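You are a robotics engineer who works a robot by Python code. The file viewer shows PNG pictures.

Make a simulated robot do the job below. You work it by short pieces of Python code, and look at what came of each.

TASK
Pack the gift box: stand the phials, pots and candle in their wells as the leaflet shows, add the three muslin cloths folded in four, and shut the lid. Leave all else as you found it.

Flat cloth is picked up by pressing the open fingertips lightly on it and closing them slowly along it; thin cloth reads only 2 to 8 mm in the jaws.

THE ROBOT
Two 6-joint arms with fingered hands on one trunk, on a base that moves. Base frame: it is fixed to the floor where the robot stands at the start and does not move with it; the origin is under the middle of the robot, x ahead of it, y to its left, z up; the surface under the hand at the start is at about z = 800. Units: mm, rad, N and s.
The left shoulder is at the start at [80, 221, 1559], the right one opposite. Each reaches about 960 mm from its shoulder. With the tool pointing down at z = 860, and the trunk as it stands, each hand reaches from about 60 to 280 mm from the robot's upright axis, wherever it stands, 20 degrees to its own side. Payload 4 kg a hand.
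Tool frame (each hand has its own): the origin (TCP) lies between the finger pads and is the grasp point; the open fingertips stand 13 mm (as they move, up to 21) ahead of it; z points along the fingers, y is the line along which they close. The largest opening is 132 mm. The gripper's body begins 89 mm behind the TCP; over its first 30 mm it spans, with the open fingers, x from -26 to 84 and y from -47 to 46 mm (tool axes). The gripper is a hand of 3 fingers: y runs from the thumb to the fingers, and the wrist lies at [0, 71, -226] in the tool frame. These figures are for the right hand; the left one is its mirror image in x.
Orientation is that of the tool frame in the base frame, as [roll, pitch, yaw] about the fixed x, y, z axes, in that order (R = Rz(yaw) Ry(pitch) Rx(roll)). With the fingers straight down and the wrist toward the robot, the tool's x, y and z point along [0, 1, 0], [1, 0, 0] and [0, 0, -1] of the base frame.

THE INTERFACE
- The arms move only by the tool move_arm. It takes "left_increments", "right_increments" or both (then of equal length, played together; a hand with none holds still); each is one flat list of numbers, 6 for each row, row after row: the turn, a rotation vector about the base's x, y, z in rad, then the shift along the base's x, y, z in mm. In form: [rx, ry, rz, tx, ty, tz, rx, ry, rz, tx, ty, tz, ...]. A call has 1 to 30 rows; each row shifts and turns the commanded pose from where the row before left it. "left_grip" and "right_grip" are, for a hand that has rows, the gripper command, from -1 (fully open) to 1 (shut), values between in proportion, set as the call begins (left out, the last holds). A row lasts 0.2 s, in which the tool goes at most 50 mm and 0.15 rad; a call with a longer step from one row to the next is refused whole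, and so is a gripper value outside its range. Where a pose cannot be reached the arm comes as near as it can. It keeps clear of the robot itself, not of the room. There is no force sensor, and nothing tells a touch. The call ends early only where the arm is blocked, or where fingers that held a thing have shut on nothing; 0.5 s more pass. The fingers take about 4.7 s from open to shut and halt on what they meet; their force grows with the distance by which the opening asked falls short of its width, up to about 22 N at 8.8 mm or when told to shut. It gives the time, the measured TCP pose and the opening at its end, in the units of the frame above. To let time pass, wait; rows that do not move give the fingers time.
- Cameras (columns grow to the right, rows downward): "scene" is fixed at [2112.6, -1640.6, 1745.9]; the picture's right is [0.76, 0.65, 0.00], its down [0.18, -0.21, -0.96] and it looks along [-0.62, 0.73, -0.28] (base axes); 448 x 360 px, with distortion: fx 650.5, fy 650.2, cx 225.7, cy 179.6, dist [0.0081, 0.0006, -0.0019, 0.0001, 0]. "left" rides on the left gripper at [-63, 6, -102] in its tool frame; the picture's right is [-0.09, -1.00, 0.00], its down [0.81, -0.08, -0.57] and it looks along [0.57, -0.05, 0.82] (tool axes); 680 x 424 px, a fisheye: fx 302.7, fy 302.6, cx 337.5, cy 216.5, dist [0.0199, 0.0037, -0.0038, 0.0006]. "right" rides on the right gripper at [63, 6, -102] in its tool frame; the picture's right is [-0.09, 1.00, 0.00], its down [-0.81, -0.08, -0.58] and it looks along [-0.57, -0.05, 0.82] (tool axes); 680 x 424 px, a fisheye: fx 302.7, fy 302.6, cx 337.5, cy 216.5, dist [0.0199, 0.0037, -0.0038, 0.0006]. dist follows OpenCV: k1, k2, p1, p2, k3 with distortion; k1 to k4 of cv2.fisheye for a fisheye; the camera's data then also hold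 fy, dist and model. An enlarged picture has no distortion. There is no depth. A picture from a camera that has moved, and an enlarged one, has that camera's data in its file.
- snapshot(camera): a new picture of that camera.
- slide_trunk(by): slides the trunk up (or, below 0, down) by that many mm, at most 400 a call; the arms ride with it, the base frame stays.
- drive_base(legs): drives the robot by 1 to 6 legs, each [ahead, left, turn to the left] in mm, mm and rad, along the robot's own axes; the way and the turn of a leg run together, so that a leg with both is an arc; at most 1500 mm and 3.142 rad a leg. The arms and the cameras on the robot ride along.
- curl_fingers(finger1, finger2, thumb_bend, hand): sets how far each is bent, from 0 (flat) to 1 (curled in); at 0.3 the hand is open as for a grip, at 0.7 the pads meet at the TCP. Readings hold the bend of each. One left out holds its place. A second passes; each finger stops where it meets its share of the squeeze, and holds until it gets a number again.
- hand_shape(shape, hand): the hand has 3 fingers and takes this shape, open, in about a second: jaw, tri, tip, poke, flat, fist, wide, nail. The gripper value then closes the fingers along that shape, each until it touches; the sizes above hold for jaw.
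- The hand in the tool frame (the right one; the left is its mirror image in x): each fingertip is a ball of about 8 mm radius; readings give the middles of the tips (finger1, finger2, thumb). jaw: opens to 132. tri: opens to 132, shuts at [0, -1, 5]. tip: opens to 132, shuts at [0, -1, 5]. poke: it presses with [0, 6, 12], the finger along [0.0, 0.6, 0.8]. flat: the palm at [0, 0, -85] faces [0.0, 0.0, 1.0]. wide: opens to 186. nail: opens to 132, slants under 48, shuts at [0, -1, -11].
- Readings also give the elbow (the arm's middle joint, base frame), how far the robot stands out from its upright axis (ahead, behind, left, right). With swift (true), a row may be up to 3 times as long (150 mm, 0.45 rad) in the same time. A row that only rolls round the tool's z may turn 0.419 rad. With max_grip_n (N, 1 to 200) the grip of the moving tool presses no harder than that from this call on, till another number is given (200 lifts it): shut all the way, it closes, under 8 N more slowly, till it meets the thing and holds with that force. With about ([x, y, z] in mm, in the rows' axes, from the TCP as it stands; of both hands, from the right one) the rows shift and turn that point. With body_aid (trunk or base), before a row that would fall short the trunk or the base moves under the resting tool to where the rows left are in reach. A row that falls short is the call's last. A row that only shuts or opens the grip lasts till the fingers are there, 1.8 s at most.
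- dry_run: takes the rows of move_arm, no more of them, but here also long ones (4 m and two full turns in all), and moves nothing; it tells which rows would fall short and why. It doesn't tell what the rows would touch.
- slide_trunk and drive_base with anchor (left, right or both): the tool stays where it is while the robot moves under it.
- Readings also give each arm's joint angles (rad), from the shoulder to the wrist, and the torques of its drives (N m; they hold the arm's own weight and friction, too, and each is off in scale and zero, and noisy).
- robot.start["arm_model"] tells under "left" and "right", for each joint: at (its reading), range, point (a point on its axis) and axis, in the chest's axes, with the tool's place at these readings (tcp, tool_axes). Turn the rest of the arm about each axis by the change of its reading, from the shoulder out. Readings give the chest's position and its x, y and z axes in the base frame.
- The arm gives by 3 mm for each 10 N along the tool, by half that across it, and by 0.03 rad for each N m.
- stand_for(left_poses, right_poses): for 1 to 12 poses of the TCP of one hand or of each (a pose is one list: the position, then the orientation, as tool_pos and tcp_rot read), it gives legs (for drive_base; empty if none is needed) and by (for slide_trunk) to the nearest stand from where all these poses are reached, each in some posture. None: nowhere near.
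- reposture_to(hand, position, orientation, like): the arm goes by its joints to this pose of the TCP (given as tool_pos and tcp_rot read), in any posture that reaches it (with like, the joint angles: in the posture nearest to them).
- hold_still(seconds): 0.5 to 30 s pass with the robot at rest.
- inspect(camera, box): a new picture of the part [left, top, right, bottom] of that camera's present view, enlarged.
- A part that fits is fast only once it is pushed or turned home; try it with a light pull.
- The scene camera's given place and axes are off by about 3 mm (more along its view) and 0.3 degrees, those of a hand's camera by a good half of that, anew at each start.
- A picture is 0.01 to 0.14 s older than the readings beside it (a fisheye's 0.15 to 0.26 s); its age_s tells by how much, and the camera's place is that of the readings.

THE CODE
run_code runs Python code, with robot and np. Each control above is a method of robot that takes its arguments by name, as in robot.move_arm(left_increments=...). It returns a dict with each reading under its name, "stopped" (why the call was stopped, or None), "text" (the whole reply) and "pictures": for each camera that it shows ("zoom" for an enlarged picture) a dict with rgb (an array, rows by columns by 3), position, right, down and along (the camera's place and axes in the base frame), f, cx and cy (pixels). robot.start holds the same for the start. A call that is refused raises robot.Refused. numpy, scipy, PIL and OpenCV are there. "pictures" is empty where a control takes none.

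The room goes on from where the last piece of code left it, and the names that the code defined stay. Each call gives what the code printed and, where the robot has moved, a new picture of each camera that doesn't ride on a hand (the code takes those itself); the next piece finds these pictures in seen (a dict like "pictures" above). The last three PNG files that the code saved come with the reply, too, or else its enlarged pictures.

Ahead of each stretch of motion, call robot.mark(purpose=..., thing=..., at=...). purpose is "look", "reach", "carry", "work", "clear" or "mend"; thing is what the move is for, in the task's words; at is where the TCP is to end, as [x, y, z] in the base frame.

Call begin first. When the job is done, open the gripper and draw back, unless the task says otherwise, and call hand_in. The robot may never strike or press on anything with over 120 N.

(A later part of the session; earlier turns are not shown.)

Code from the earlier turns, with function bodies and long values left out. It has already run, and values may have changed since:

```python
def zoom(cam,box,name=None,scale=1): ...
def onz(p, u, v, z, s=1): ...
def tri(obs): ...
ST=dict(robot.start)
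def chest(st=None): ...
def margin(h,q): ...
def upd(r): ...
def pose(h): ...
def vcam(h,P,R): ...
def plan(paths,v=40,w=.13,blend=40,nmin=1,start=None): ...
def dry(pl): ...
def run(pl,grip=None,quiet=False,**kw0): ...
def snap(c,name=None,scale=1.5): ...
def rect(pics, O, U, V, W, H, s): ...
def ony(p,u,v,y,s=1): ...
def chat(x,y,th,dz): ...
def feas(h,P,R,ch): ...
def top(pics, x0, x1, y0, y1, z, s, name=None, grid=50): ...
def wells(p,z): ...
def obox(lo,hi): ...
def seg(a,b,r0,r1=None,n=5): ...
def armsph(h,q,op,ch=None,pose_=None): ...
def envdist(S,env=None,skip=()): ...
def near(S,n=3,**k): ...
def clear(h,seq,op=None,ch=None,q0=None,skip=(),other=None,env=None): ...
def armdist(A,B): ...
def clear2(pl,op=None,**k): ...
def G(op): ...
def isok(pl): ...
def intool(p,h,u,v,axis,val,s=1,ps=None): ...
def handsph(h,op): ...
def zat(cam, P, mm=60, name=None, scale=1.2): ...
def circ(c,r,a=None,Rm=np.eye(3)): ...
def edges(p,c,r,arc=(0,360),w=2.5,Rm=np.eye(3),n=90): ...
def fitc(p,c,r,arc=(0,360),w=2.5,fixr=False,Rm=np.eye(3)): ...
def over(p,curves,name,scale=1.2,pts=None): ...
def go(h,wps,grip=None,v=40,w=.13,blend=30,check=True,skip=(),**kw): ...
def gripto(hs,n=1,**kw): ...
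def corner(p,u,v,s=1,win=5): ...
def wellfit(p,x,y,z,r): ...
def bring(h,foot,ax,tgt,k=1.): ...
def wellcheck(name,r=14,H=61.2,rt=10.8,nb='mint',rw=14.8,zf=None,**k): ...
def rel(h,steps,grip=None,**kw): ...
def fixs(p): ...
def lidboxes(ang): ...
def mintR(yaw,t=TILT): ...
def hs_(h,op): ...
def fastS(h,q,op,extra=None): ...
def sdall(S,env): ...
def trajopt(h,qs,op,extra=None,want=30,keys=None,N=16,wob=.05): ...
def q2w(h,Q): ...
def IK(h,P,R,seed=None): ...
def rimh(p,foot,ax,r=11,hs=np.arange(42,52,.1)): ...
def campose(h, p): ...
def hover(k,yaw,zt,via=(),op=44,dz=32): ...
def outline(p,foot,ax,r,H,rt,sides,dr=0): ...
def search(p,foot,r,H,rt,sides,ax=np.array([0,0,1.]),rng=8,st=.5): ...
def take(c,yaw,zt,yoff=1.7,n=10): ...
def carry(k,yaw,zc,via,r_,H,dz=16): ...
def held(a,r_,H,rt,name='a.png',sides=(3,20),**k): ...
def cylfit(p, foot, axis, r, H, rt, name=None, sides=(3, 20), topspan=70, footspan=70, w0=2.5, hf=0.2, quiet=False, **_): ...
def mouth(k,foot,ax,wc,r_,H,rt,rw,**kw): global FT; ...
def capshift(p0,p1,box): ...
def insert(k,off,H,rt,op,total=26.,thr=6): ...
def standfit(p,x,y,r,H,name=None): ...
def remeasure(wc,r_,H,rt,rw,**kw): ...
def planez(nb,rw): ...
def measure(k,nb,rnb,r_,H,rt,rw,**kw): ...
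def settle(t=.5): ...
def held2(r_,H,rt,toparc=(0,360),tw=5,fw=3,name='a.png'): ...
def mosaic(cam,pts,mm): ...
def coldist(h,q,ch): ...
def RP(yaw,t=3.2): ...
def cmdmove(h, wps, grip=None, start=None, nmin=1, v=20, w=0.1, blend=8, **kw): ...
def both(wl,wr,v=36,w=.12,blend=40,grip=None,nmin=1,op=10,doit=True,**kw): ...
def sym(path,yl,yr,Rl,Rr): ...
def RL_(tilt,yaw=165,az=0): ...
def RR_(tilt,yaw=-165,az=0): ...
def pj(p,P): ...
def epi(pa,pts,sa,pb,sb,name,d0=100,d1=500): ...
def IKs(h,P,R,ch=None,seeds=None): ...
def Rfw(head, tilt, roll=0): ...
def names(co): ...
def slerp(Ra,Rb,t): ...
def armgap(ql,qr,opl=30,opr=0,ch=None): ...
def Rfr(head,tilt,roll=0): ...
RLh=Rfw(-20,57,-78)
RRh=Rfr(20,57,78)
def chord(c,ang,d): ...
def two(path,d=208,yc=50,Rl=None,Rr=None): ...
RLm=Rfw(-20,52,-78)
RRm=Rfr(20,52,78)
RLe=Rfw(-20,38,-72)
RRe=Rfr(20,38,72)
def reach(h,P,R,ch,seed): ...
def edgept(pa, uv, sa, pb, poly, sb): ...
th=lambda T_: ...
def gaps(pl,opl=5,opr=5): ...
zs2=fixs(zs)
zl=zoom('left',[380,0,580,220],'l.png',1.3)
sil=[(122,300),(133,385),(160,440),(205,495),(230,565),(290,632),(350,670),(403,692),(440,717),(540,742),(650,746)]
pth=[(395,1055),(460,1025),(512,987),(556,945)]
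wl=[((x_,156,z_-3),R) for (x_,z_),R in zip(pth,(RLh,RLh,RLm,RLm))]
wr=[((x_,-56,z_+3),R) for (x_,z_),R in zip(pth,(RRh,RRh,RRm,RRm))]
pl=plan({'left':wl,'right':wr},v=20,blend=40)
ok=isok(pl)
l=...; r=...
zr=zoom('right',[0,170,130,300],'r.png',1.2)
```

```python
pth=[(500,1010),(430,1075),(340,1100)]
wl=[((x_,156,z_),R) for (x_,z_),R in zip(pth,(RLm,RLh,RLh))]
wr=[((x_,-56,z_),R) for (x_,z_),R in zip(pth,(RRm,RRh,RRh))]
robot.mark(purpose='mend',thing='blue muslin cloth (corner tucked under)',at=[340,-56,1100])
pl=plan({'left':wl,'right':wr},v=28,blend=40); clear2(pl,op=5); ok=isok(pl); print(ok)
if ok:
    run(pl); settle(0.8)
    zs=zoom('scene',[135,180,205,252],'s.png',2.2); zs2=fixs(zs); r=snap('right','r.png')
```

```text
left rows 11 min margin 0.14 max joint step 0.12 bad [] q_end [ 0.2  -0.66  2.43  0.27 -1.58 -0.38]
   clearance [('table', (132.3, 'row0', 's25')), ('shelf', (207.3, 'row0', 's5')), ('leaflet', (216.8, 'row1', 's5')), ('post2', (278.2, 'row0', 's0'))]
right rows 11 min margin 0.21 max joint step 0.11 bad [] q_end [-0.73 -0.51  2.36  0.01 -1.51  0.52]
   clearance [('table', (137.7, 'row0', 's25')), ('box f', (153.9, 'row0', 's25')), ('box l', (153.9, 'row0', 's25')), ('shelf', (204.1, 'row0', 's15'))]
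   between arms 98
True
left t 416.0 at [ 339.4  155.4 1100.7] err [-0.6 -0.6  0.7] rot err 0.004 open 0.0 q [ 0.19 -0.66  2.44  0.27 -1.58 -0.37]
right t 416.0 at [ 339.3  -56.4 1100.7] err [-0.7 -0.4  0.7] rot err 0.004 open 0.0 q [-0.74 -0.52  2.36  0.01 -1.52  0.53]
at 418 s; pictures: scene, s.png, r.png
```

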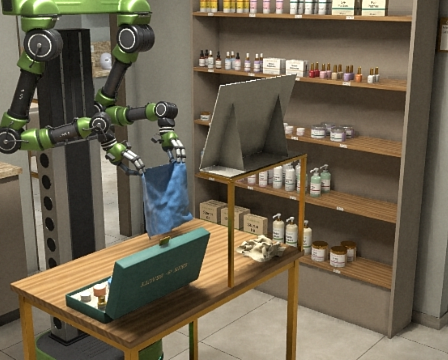

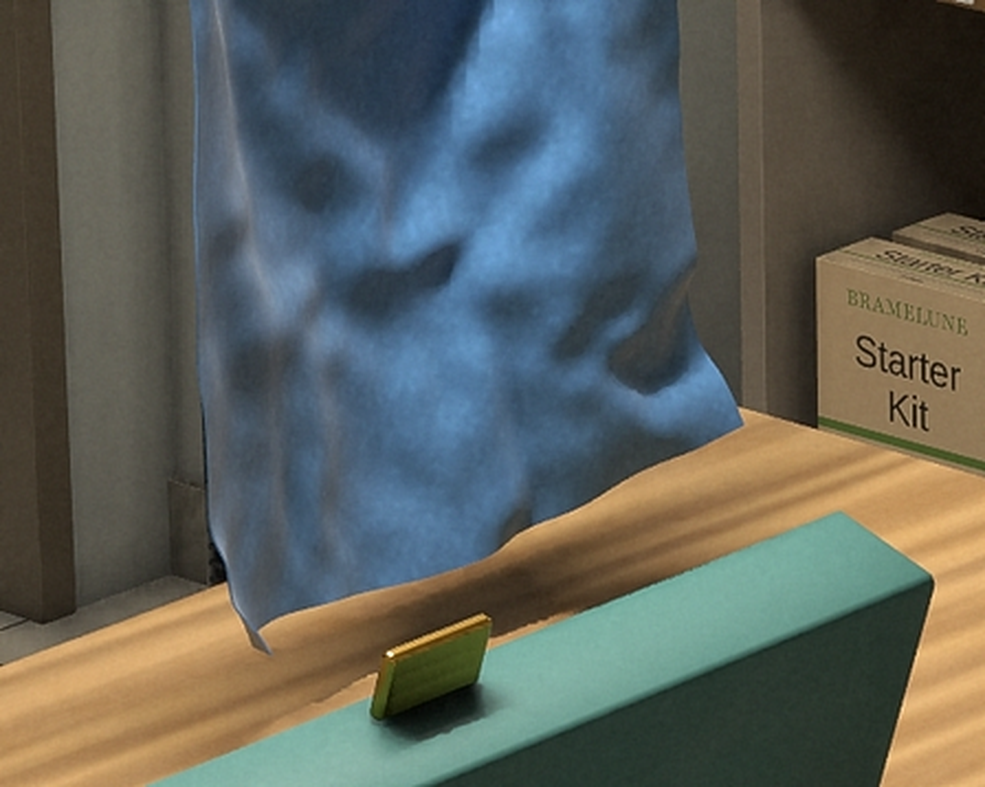

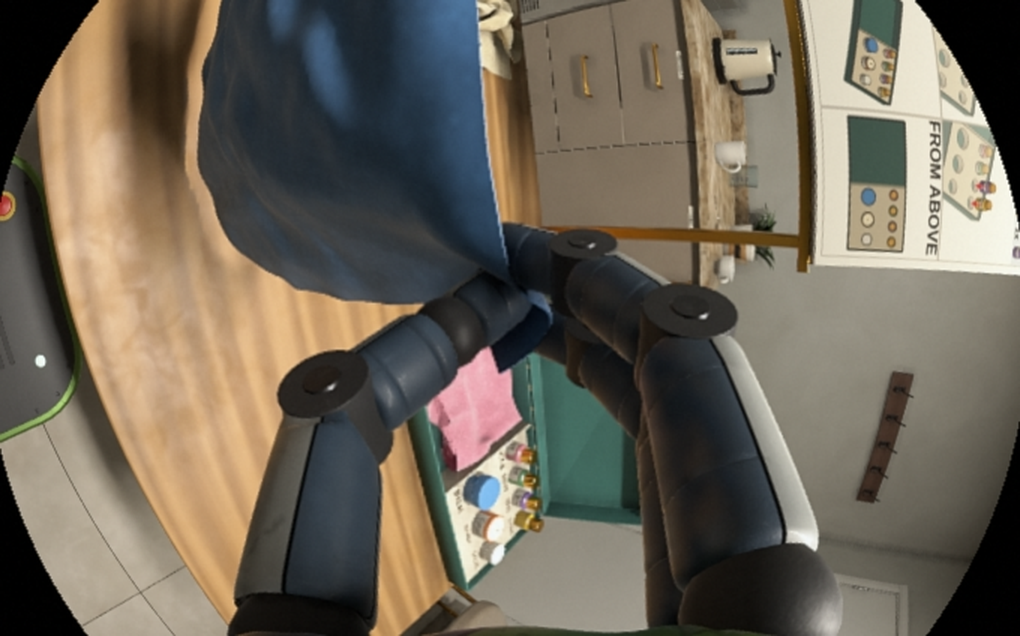

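```python
s=snap('scene',None); s2=fixs(s)
top([s2],-1500,900,-1200,1200,0,0.42,'a.png',200)
print(ST['robot x, y, heading'],ST['stands out'])
```

```text
[-17.3, -28.1, -0.002] [380.0, 290.0, 300.0, 400.0]
at 418 s; pictures: a.png
```

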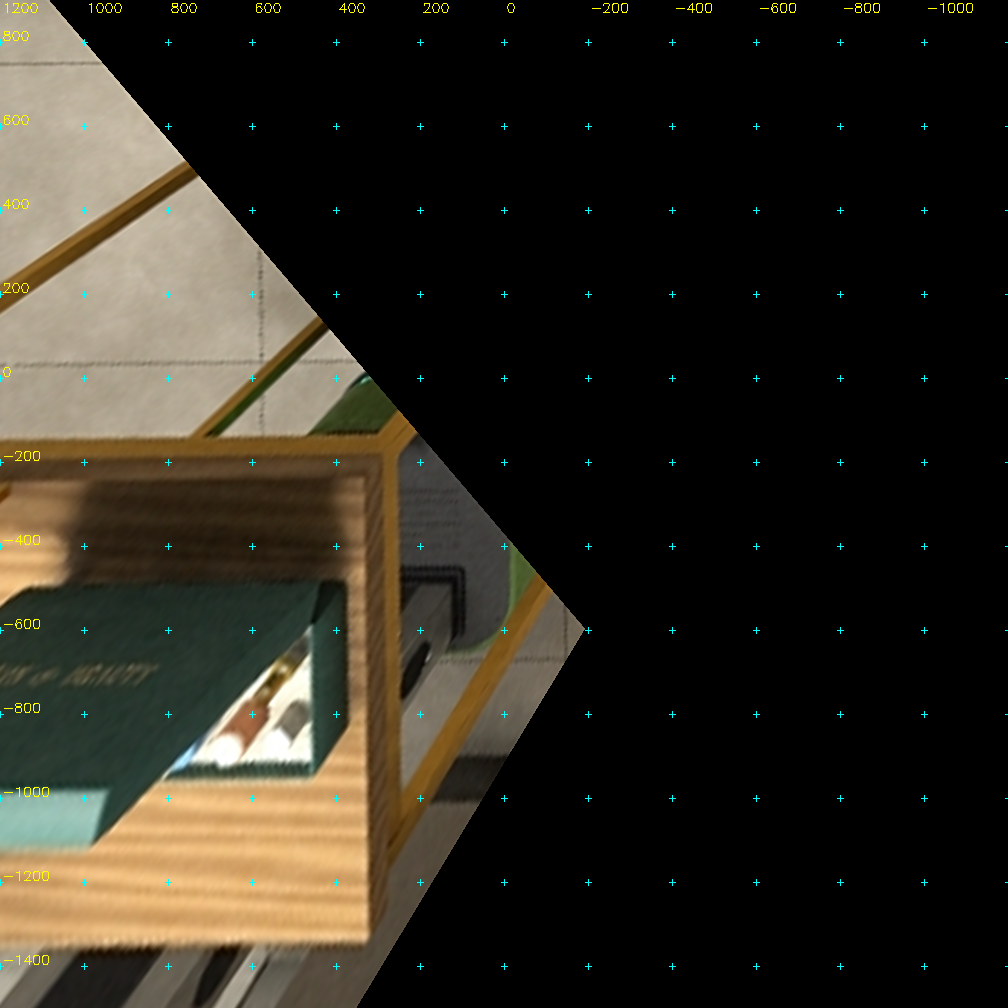

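```python
robot.mark(purpose='mend',thing='blue muslin cloth (corner tucked under)',at=[160,-56,1003])
rr=robot.drive_base(legs=[[-170,0,0]]); upd(rr); print(rr['stopped'],ST['robot x, y, heading'],pose('left')[0],pose('right')[0])
PL,RLn=pose('left'); PR,RRn=pose('right')
pl=plan({'left':[(PL+[-12,0,-97],RLn)],'right':[(PR+[-12,0,-97],RRn)]},v=24); clear2(pl,op=5); ok=isok(pl); print(ok)
if ok:
    run(pl); settle(0.6)
    zs=zoom('scene',[100,190,190,270],'s.png',2.2); r=snap('right','r.png'); l=snap('left','l.png')
```

```text
None [-184.9, -25.2, 0.003] [ 169.5  156.  1101.4] [ 170.4  -55.6 1101.4]
left rows 6 min margin 0.16 max joint step 0.06 bad [] q_end [ 0.21 -0.67  2.15  0.28 -1.31 -0.47]
   clearance [('table', (202.8, 'row5', 's20')), ('box f', (505.4, 'row5', 's10')), ('box l', (505.4, 'row5', 's10')), ('shelf', (523.0, 'row0', 's0'))]
right rows 6 min margin 0.23 max joint step 0.06 bad [] q_end [-0.77 -0.54  2.09 -0.   -1.23  0.56]
   clearance [('table', (202.4, 'row5', 's20')), ('box f', (396.7, 'row5', 's10')), ('box l', (396.7, 'row5', 's10')), ('insert', (484.7, 'row5', 's10'))]
   between arms 102
True
left t 423.1 at [ 159.2  155.8 1004.1] err [ 1.7 -0.2 -0.3] rot err 0.000 open 0.0 q [ 0.21 -0.69  2.16  0.29 -1.3  -0.47]
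right t 423.1 at [ 160.3  -55.4 1004.1] err [ 1.9  0.2 -0.3] rot err 0.001 open 0.0 q [-0.79 -0.55  2.1  -0.01 -1.22  0.58]
at 426 s; pictures: scene, s.png, r.png, l.png
```

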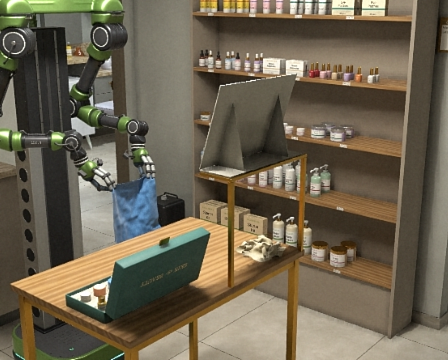

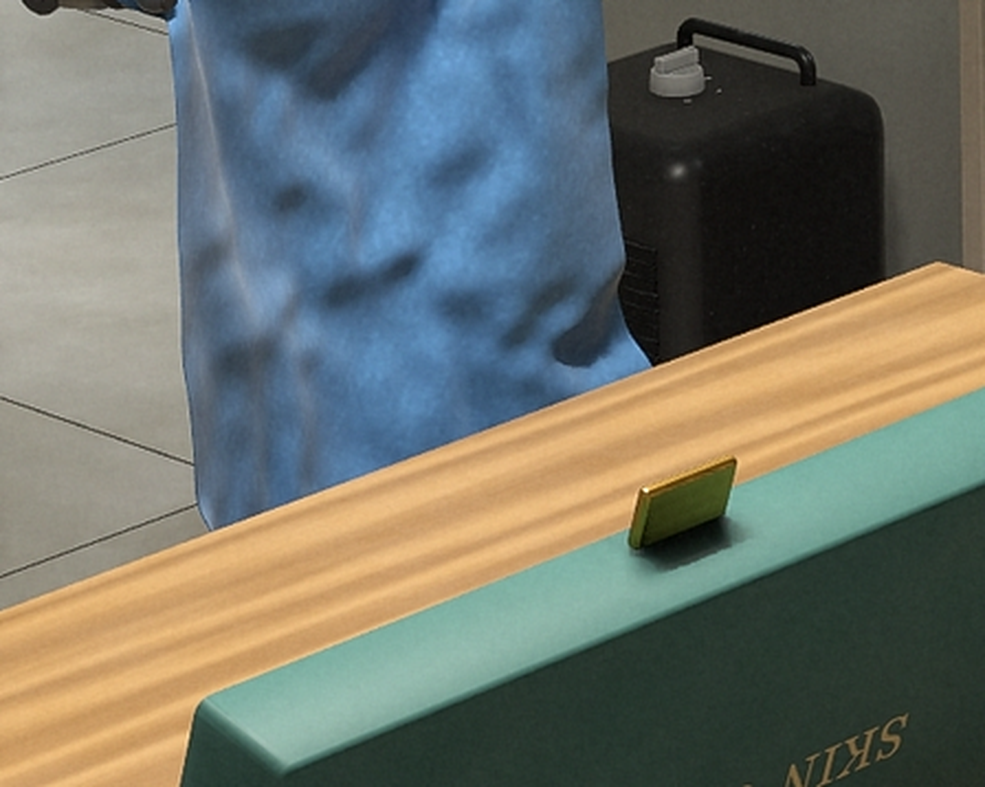

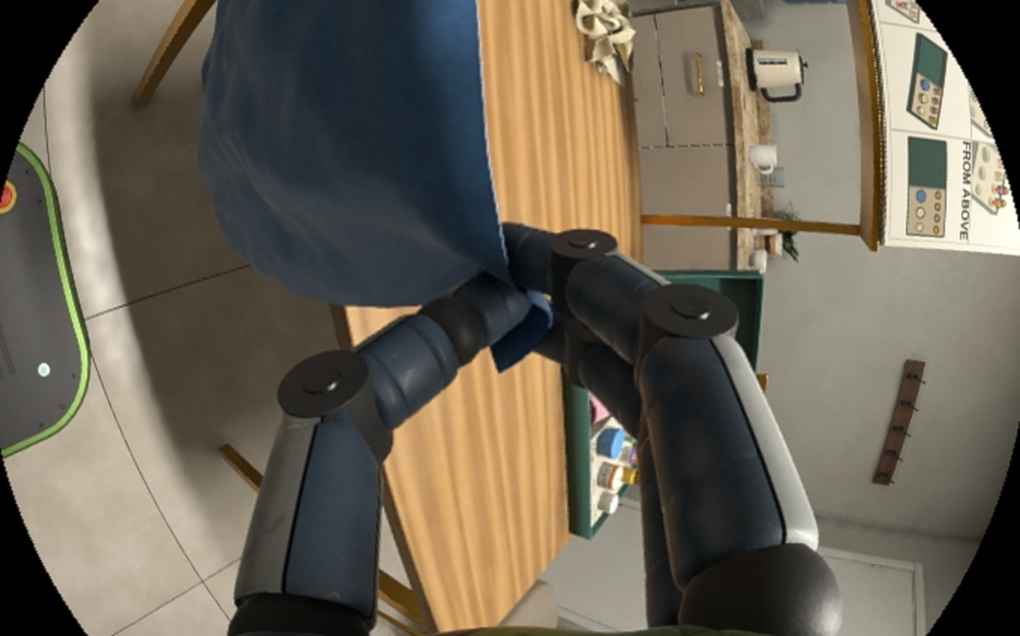

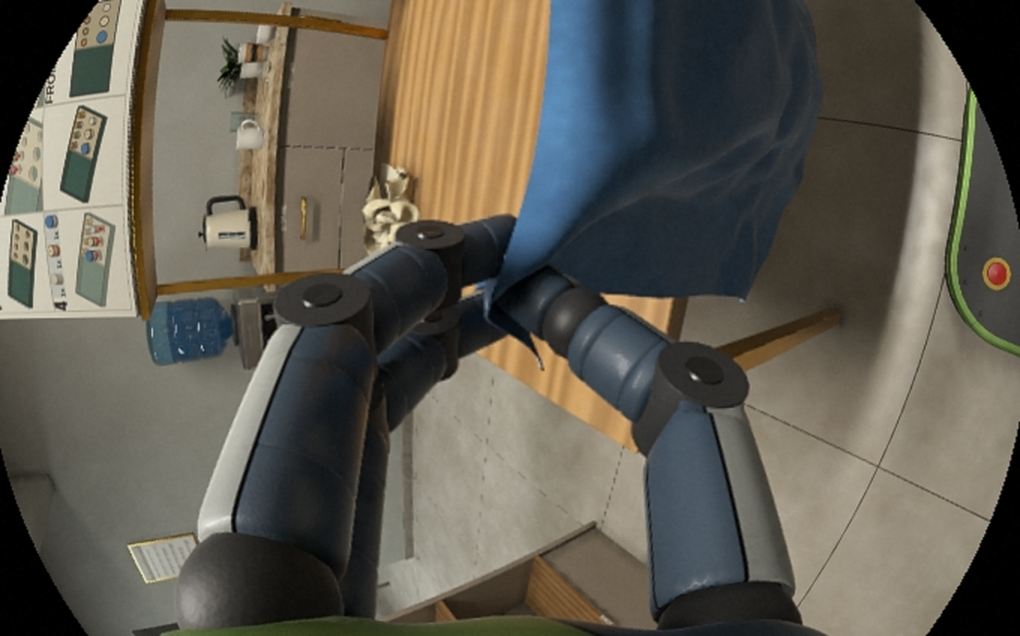

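```python
PL,RLn=pose('left'); PR,RRn=pose('right')
robot.mark(purpose='work',thing='blue muslin cloth',at=[505,-30,948])
pl=plan({'left':[((205,175,998),RLh),((270,205,992),RLh)],'right':[((205,-37,998),RRh),((270,-7,992),RRh)]},v=18); clear2(pl,op=5); ok=isok(pl); print(ok)
if ok:
    run(pl); settle(0.5)
    zs=zoom('scene',[110,190,200,270],'s.png',2.2); r=snap('right','r.png')
```

```text
left rows 8 min margin 0.42 max joint step 0.05 bad [] q_end [ 0.31 -0.34  1.93  0.3  -1.44 -0.54]
   clearance [('table', (169.1, 'row7', 's25')), ('shelf', (445.1, 'row7', 's5')), ('leaflet', (448.5, 'row7', 's5')), ('box f', (468.9, 'row7', 's10'))]
right rows 8 min margin 0.49 max joint step 0.05 bad [] q_end [-0.63 -0.22  1.83  0.05 -1.28  0.42]
   clearance [('table', (169.1, 'row7', 's25')), ('box f', (322.1, 'row7', 's10')), ('box l', (322.1, 'row7', 's10')), ('shelf', (445.1, 'row7', 's15'))]
   between arms 102
True
left t 428.2 at [271.6 205.5 991.3] err [ 1.6  0.5 -0.7] rot err 0.004 open 0.0 q [ 0.31 -0.35  1.94  0.29 -1.44 -0.53]
right t 428.2 at [271.1  -7.2 991.7] err [ 1.1 -0.2 -0.3] rot err 0.004 open 0.0 q [-0.64 -0.23  1.85  0.04 -1.29  0.42]
at 430 s; pictures: scene, s.png, r.png
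```

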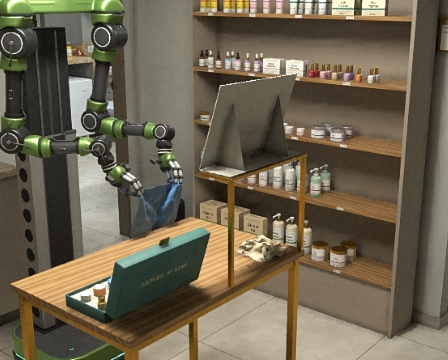

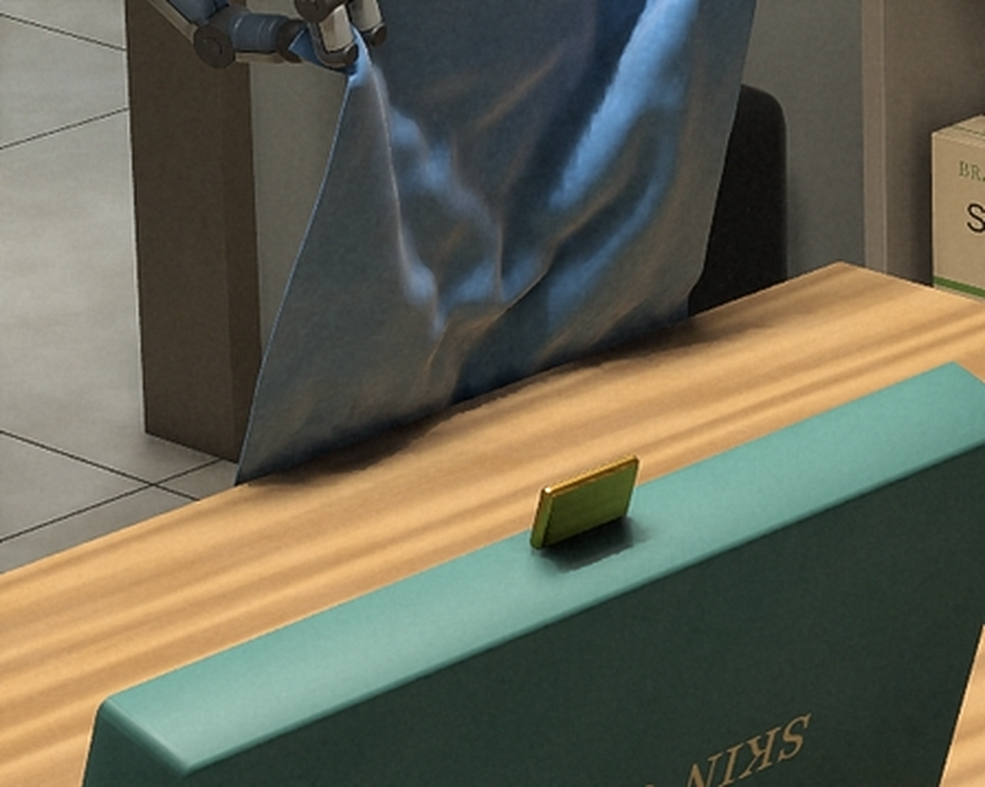

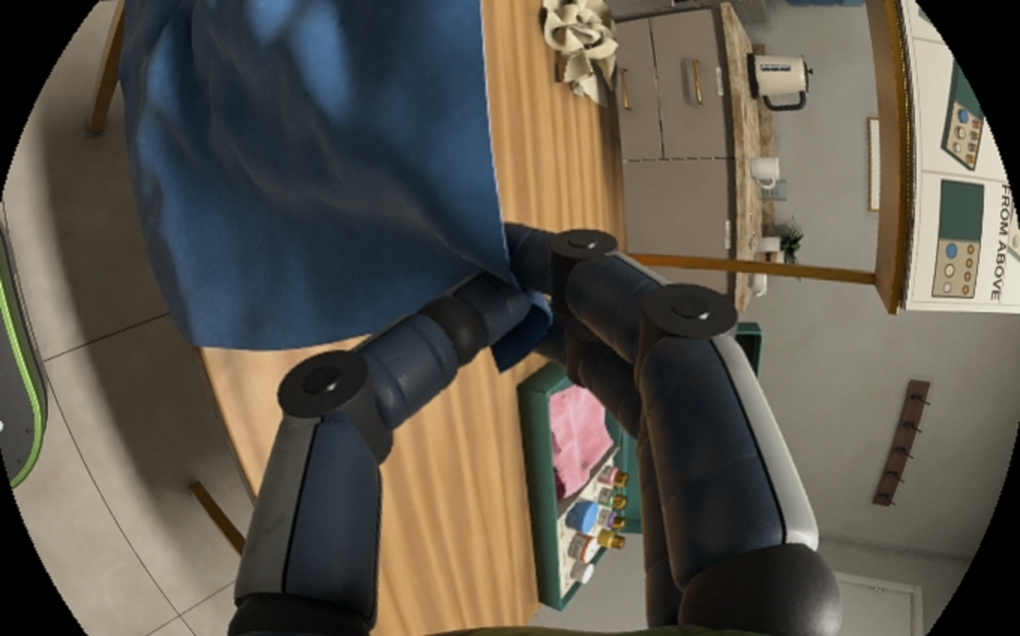

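```python
PL,RLn=pose('left'); PR,RRn=pose('right')
pl=plan({'left':[((290,200,972),RLh)],'right':[((290,-12,975),RRh)]},v=18); run(pl)
rr=robot.drive_base(legs=[[165,0,0]]); upd(rr); print(rr['stopped'],ST['robot x, y, heading'],pose('left')[0],pose('right')[0])
pl=plan({'left':[((520,176,940),RLm)],'right':[((520,-36,946),RRm)]},v=18); clear2(pl,op=5); ok=isok(pl); print(ok)
if ok:
    run(pl); settle(0.6)
    l=snap('left','l.png'); r=snap('right','r.png')
```

```text
left t 431.0 at [289.9 200.  972.5] err [-0.1  0.   0.5] rot err 0.008 open 0.0 q [ 0.28 -0.3   1.85  0.3  -1.38 -0.52]
right t 431.0 at [289.8 -11.6 975.3] err [-0.2  0.4  0.3] rot err 0.008 open 0.0 q [-0.59 -0.19  1.77  0.07 -1.25  0.38]
None [-20.2, -25.3, 0.007] [451.6 202.5 972.8] [453.   -9.5 975.1]
left rows 6 min margin 0.63 max joint step 0.05 bad [] q_end [ 0.12 -0.08  1.59  0.22 -1.38 -0.35]
   clearance [('table', (120.1, 'row5', 's25')), ('shelf', (236.8, 'row5', 's5')), ('leaflet', (247.0, 'row5', 's5')), ('post2', (297.5, 'row5', 's0'))]
right rows 6 min margin 0.71 max joint step 0.05 bad [] q_end [-0.41 -0.01  1.53  0.12 -1.29  0.2 ]
   clearance [('table', (126.1, 'row5', 's25')), ('box f', (168.2, 'row5', 's25')), ('box l', (168.2, 'row5', 's25')), ('shelf', (232.9, 'row5', 's15'))]
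   between arms 98
True
left t 436.3 at [520.1 175.9 939.4] err [ 0.1 -0.1 -0.6] rot err 0.004 open 0.0 q [ 0.12 -0.1   1.61  0.22 -1.37 -0.35]
right t 436.3 at [520.8 -36.  945.8] err [ 0.8  0.  -0.2] rot err 0.003 open 0.0 q [-0.42 -0.03  1.55  0.12 -1.3   0.2 ]
at 439 s; pictures: scene, l.png, r.png
```

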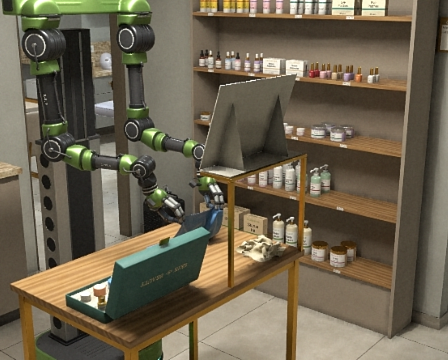

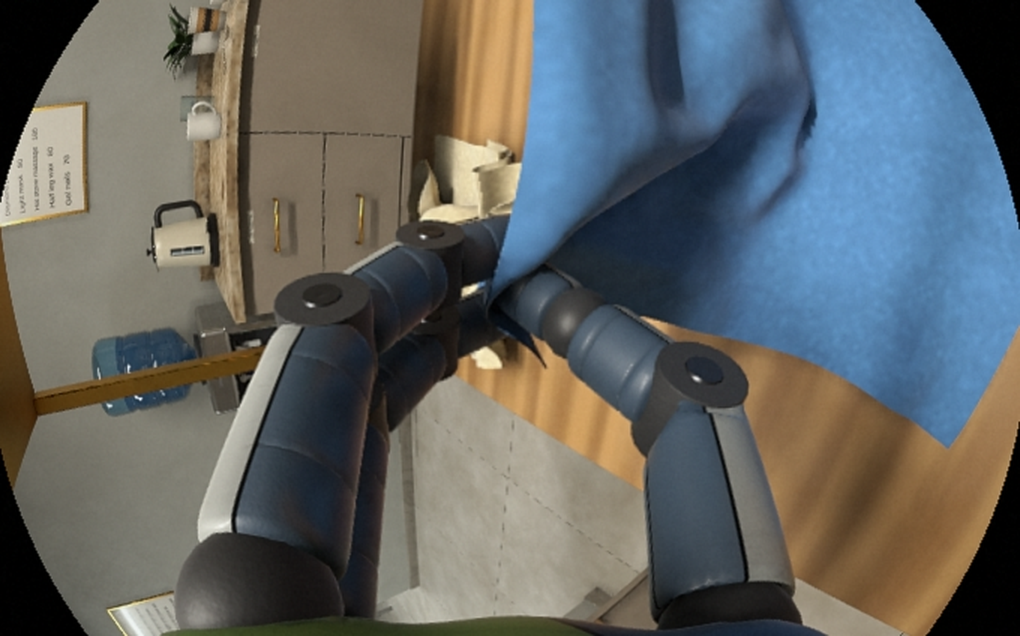

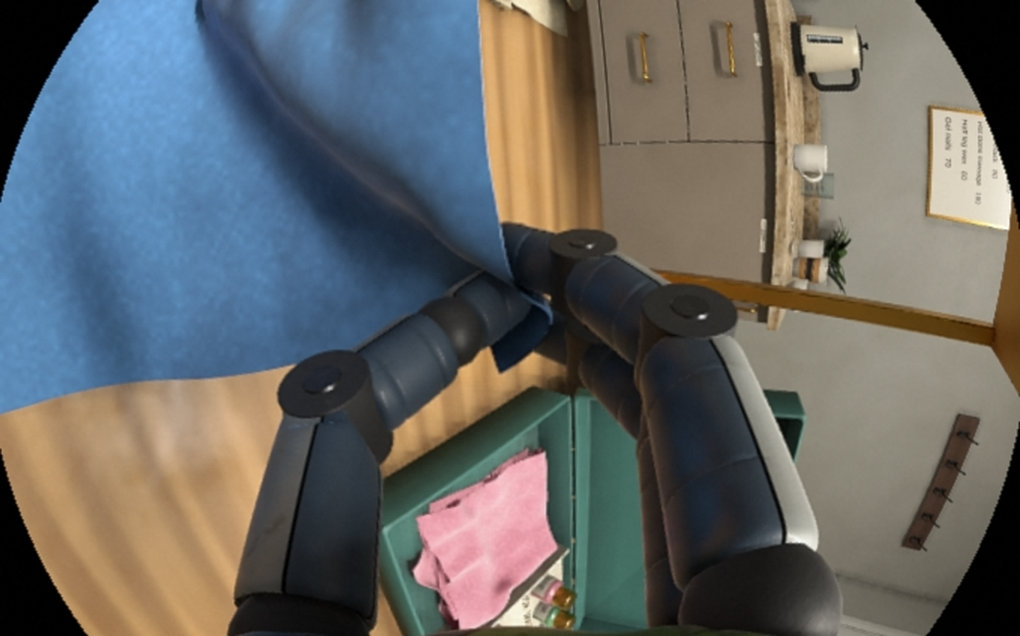

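```python
print(onz(l,949,448,802,1.5),onz(r,1,412,802,1.5),onz(r,100,388,802,1.5))
robot.mark(purpose='work',thing='blue muslin cloth (first fold)',at=[380,-30,831])
pl=plan({'left':[((487,179,912),slerp(RLm,RLe,0.35))],'right':[((483,-33,918),slerp(RRm,RRe,0.35))]},v=16); run(pl); settle(0.5)
l=snap('left','l.png'); r=snap('right','r.png')
```

```text
[384.6  219.84 802.  ] [361.94 -55.26 802.  ] [412.2  -61.96 802.  ]
left t 440.9 at [486.9 179.7 911.6] err [-0.1  0.7 -0.4] rot err 0.006 open 0.0 q [ 0.12 -0.13  1.59  0.21 -1.42 -0.32]
right t 440.9 at [483.4 -33.1 917.8] err [ 0.4 -0.1 -0.2] rot err 0.007 open 0.0 q [-0.46 -0.07  1.54  0.14 -1.31  0.26]
at 442 s; pictures: scene, l.png, r.png
```

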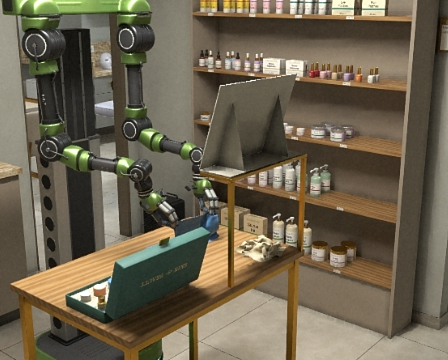

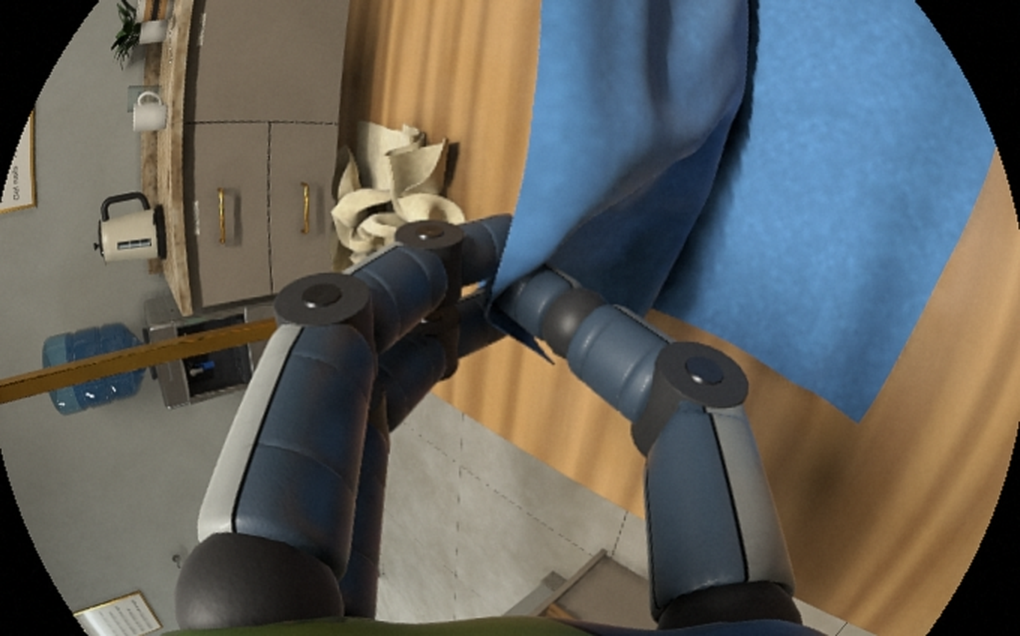

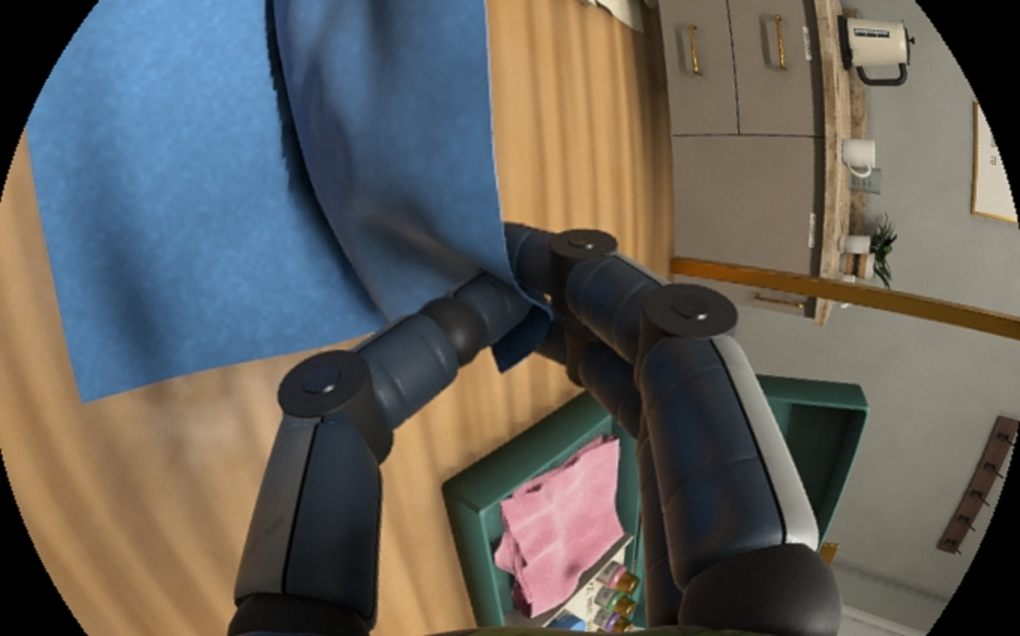

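```python
A_=onz(l,859,423,802,1.5); D_=onz(r,83,403,802,1.5); print(A_,D_,np.linalg.norm(A_-D_))
ey=(A_-D_)/np.linalg.norm(A_-D_); ex=np.array([ey[1],-ey[0],0]); print(ey,ex)
mid=(A_+D_)/2
TL=mid+ey*106+ex*25; TR=mid-ey*106+ex*17; TL[2]=TR[2]=831; print(TL,TR)
PL,_=pose('left'); PR,_=pose('right')
wl=[((PL+TL)/2+[-5,0,5],slerp(RLm,RLe,0.7)),(TL,RLe)]; wr=[((PR+TR)/2+[-5,0,5],slerp(RRm,RRe,0.7)),(TR,RRe)]
pl=plan({'left':wl,'right':wr},v=15,blend=30); clear2(pl,op=25); ok=isok(pl); print(ok)
if ok:
    run(pl); settle(0.6); l=snap('left','l.png'); r=snap('right','r.png')
    top([l,r],310,580,-110,260,803,2.4,'a.png',50)
```

```text
[384.7  219.66 802.  ] [355.25 -55.07 802.  ] 276.3084615195461
[0.11 0.99 0.  ] [ 0.99 -0.11  0.  ]
[406.13 185.03 831.  ] [375.58 -24.91 831.  ]
left rows 11 min margin 0.59 max joint step 0.02 bad [] q_end [ 0.14 -0.19  1.44  0.17 -1.36 -0.3 ]
   clearance [('table', (7.1, 'row10', 's20')), ('shelf', (277.8, 'row0', 's5')), ('leaflet', (283.2, 'row0', 's49')), ('post2', (325.1, 'row0', 's0'))]
right rows 11 min margin 0.70 max joint step 0.02 bad [] q_end [-0.61 -0.14  1.39  0.21 -1.22  0.44]
   clearance [('table', (7.1, 'row10', 's20')), ('box f', (158.5, 'row2', 's10')), ('box l', (158.5, 'row2', 's10')), ('box b', (259.8, 'row0', 's10'))]
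   between arms 84
True
left t 444.7 at [406.3 185.2 831.3] err [0.17 0.17 0.3 ] rot err 0.005 open 0.0 q [ 0.14 -0.2   1.45  0.18 -1.35 -0.3 ]
right t 444.7 at [375.9 -24.9 830.9] err [ 0.32  0.01 -0.1 ] rot err 0.007 open 0.0 q [-0.61 -0.14  1.4   0.21 -1.23  0.45]
at 445 s; pictures: scene, l.png, r.png, a.png
```

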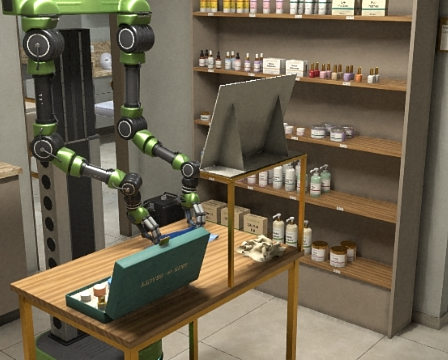

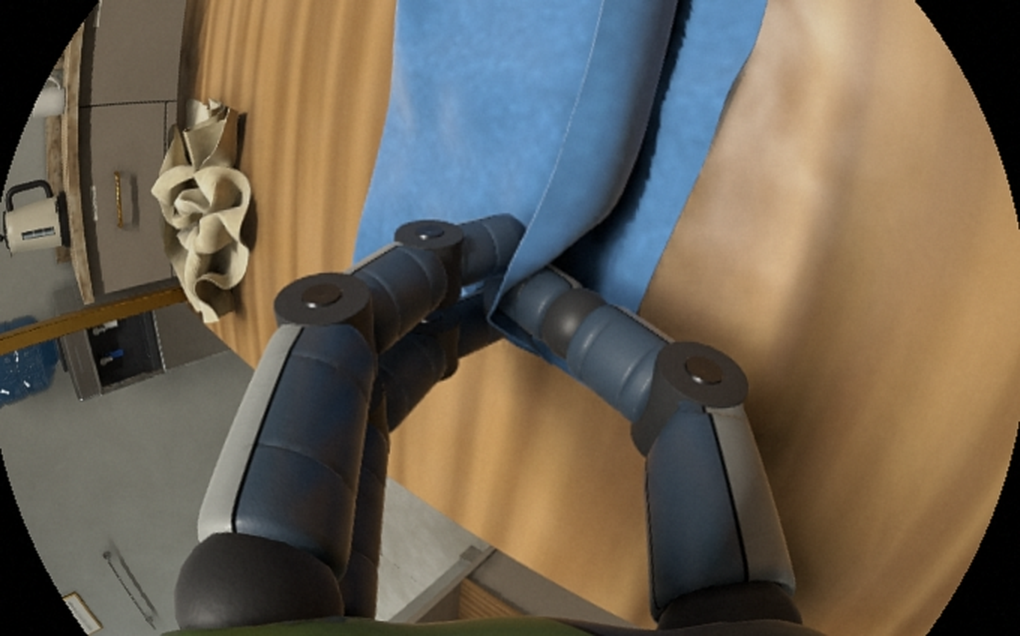

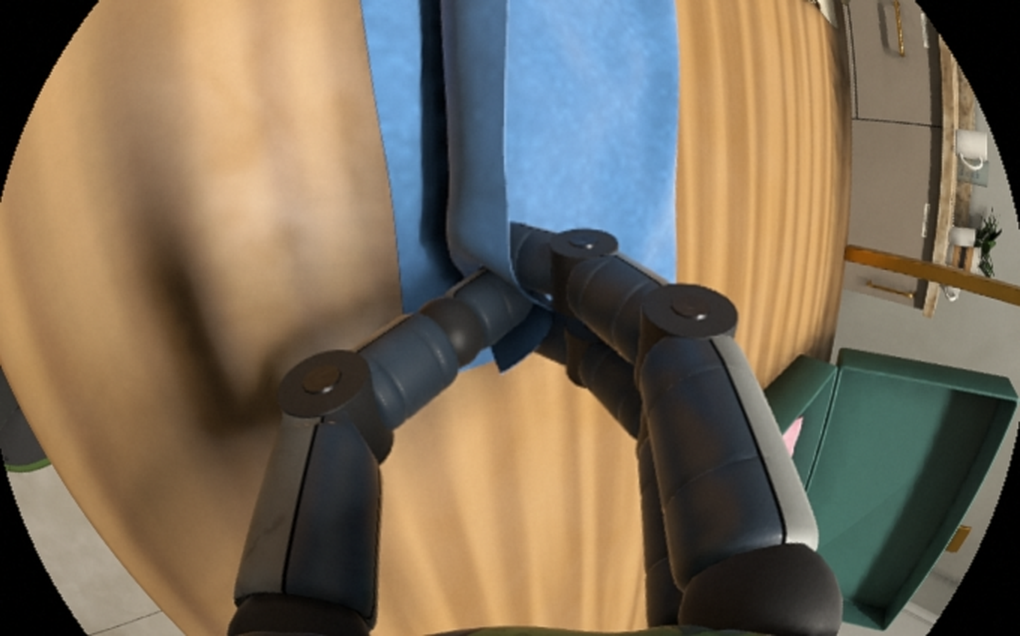

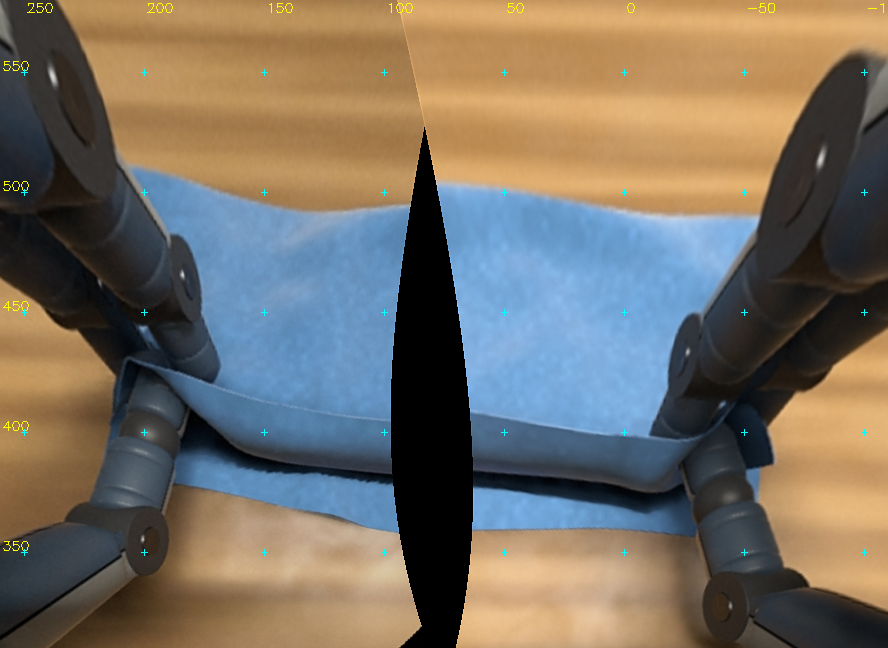

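```python
pl=plan({'left':[(TL-ex*19,RLe)],'right':[(TR-ex*16,RRe)]},v=8); run(pl)
robot.mark(purpose='clear',thing='blue muslin cloth',at=[320,-28,833])
gripto({'left':G(24),'right':G(24)},1)
PL,_=pose('left'); PR,_=pose('right')
Rw=RP(-96,0.9); Rv=Rfw(-30,25,30)
wl=[(PL+[-40,10,-1],RLe),(PL+[-52,32,45],slerp(RLe,Rv,0.25)),((410,255,945),Rv)]
wr=[(PR+[-40,-4,-1],RRe),(PR+[-48,0,45],slerp(RRe,Rw,0.25)),((405,65,920),Rw)]
pl=plan({'left':wl,'right':wr},v=22,blend=12); clear2(pl,op=26); ok=isok(pl); print(ok)
if ok:
    run(pl); settle(0.6); l=snap('left','l.png'); r=snap('right','r.png')
    top([r,l],310,580,-110,260,805,2.4,'a.png',50)
```

```text
left t 446.7 at [386.9 186.9 830.6] err [-0.34 -0.15 -0.4 ] rot err 0.005 open 0.0 q [ 0.16 -0.25  1.49  0.17 -1.35 -0.32]
right t 446.7 at [359.6 -22.9 831.5] err [-0.07  0.31  0.5 ] rot err 0.007 open 0.0 q [-0.66 -0.18  1.43  0.21 -1.21  0.49]
left t 448.1 opening 26.2 tips [[-12.2, 19.8, 4.9], [11.6, 20.1, 4.4], [0.4, -21.8, 4.0]] at [386.6, 186.7, 830.5] None
right t 448.1 opening 24.1 tips [[12.1, 20.5, 5.0], [-12.4, 19.8, 5.0], [0.0, -22.0, 4.4]] at [359.5, -22.9, 831.3] None
left rows 17 min margin 0.20 max joint step 0.11 bad [] q_end [ 0.57 -0.13  1.64  0.95 -1.75  0.91]
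   clearance [('table', (5.7, 'row1', 's20')), ('shelf', (266.4, 'row16', 's44')), ('leaflet', (270.7, 'row16', 's44')), ('post2', (368.5, 'row16', 's44'))]
right rows 17 min margin 0.71 max joint step 0.12 bad [] q_end [-0.62  0.11  1.41  0.56 -1.09  2.15]
   clearance [('table', (6.5, 'row1', 's20')), ('box f', (201.1, 'row0', 's12')), ('box l', (201.1, 'row0', 's12')), ('shelf', (240.5, 'row16', 's44'))]
   between arms 86
True
left t 452.8 at [410.2 255.3 945.3] err [0.2 0.3 0.3] rot err 0.012 open 26.2 q [ 0.58 -0.14  1.65  0.96 -1.77  0.91]
right t 452.8 at [404.7  65.7 919.7] err [-0.3  0.7 -0.3] rot err 0.003 open 24.3 q [-0.63  0.1   1.43  0.55 -1.1   2.16]
at 453 s; pictures: scene, l.png, r.png, a.png
```

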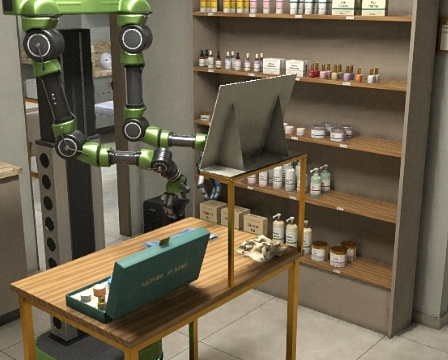

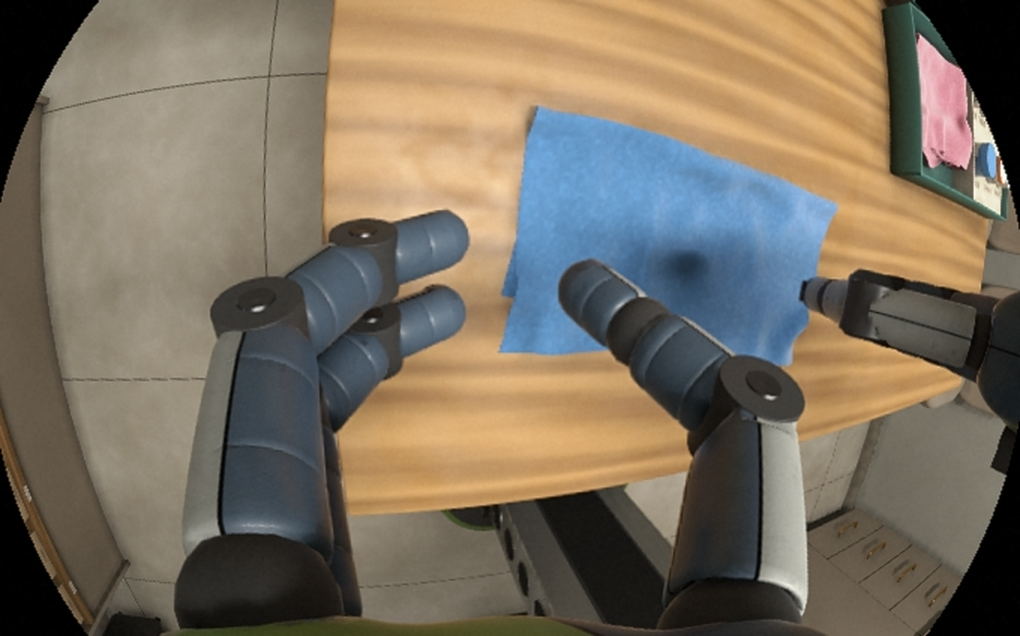

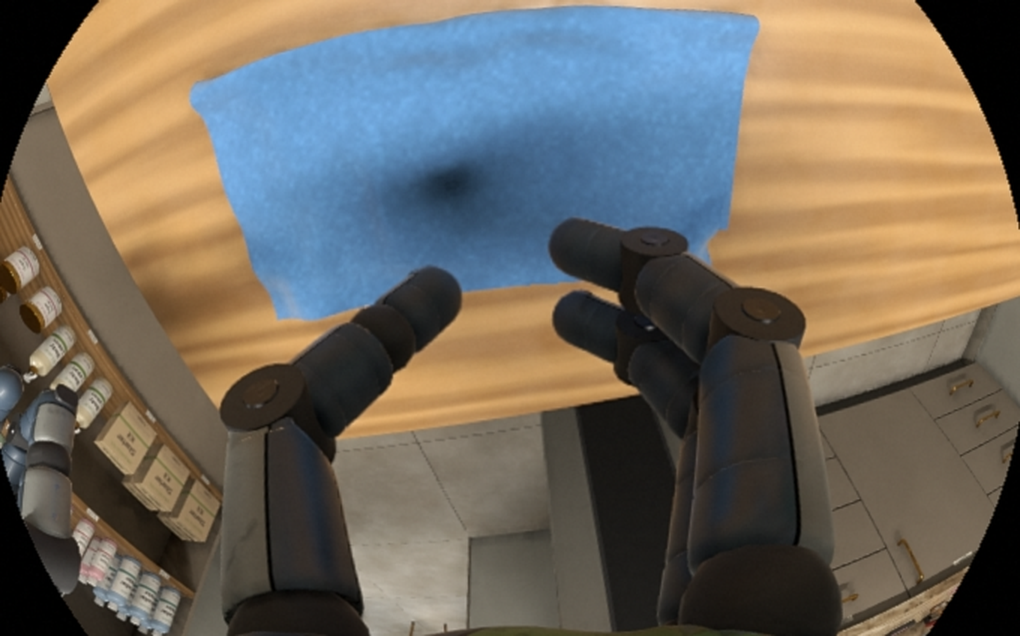

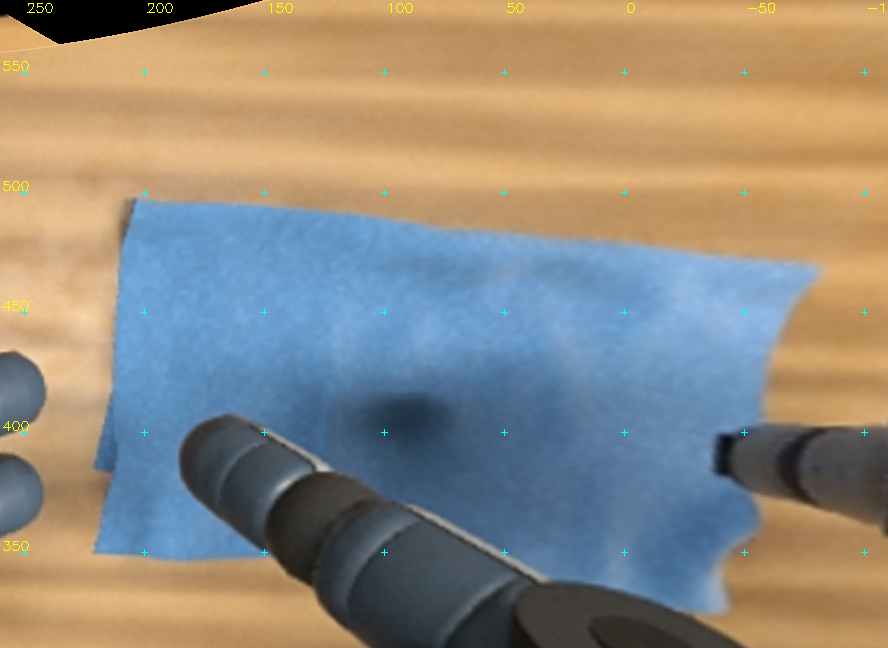

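```python
print('top edge',[np.round(onz(r,u,v,802,1.5)) for u,v in [(277,318),(330,316),(470,291),(550,283),(712,262)]], np.round(onz(l,499,352,802,1.5)),np.round(onz(l,791,365,802,1.5)))
print('bottom corners',np.round(onz(l,502,295,802,1.5)),np.round(onz(r,729,229,802,1.5)))
print('table edge',[np.round(onz(r,u,v,800,1.5)) for u,v in [(345,438),(450,425),(570,408),(840,346)]],[np.round(onz(l,u,v,800,1.5)) for u,v in [(360,514),(500,505),(680,473)]])
RLp=RP(96,1.5); RRp=RP(-96,1.5)
wl=[((408,190,860),RLp),((407,178,824),RLp)]; wr=[((388,-5,860),RRp),((385,-10,824),RRp)]
pl=plan({'left':wl,'right':wr},v=24,blend=20); clear2(pl,op=26); print(isok(pl))
for h,P,R in (('left',(270,190,814),RP(90,1.5)),('right',(272,2,814),RP(-90,1.5))):
    o=IKs(h,P,R,seeds=[list(ST[h+'_joint angles'])]); print(h,np.round(o[0],2),margin(h,o[0]),coldist(h,o[0],chest()))
ch=(chest()[0]+[-150,0,0],chest()[1])
for h,P,R in (('left',(222,195,800),Rfw(-12,66,-88)),('right',(222,-15,800),Rfr(12,66,88)),('left',(370,195,930),RLm),('right',(370,-15,930),RRm),('left',(280,195,831),RLe),('right',(280,-15,831),RRe)):
    o=IKs(h,P,R,ch=ch,seeds=[[0.1 if h=='left' else -0.5,-0.3,0,1.5,0.1,-1,0]]); print(h,P,o and (np.round(o[0],2),round(margin(h,o[0]),2),round(coldist(h,o[0],ch))))
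```

```text
top edge [array([350., 223., 802.]), array([343., 186., 802.]), array([342.,  98., 802.]), array([338.,  53., 802.]), array([334., -44., 802.])] [349. 220. 802.] [323. -47. 802.]
bottom corners [384. 220. 802.] [354. -54. 802.]
table edge [array([234., 225., 800.]), array([235., 139., 800.]), array([234.,  52., 800.]), array([ 241., -165.,  800.])] [array([234., 314., 800.]), array([232., 215., 800.]), array([235.,  61., 800.])]
left rows 8 min margin 0.28 max joint step 0.11 bad [] q_end [ 0.13 -0.01  1.26  0.69 -1.34  1.35]
   clearance [('table', (10.5, 'row7', 's20')), ('shelf', (260.8, 'row5', 's49')), ('leaflet', (263.8, 'row5', 's49')), ('box f', (321.4, 'row7', 's25'))]
right rows 8 min margin 0.87 max joint step 0.07 bad [] q_end [-0.49  0.03  1.21  0.69 -0.95  1.84]
   clearance [('table', (10.5, 'row7', 's20')), ('box f', (169.8, 'row7', 's5')), ('box l', (169.8, 'row7', 's5')), ('shelf', (245.6, 'row0', 's44'))]
   between arms 68
True
left [ 0.27 -0.32  0.    1.52  0.65 -1.44  1.13] 0.5665521240567151 19.1
right [-0.71 -0.17  0.    1.39  0.67 -0.86  1.93] 0.979411250519898 76.2
left (222, 195, 800) (array([ 0.27, -0.35,  0.  ,  1.22,  0.46, -0.53, -0.82]), 0.81, 11)
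right (222, -15, 800) (array([-0.94, -0.13,  0.  ,  1.05, -0.49, -0.62,  1.12]), 0.93, 80)
left (370, 195, 930) (array([ 0.17, -0.08,  0.  ,  1.55,  0.23, -1.36, -0.41]), 0.65, 105)
right (370, -15, 930) (array([-0.46,  0.02,  0.  ,  1.45,  0.11, -1.24,  0.24]), 0.77, 110)
left (280, 195, 831) (array([ 0.16, -0.13,  0.  ,  1.38,  0.17, -1.37, -0.31]), 0.64, 87)
right (280, -15, 831) (array([-0.54, -0.  ,  0.  ,  1.25,  0.21, -1.22,  0.37]), 0.78, 102)
at 453 s; pictures: scene
```

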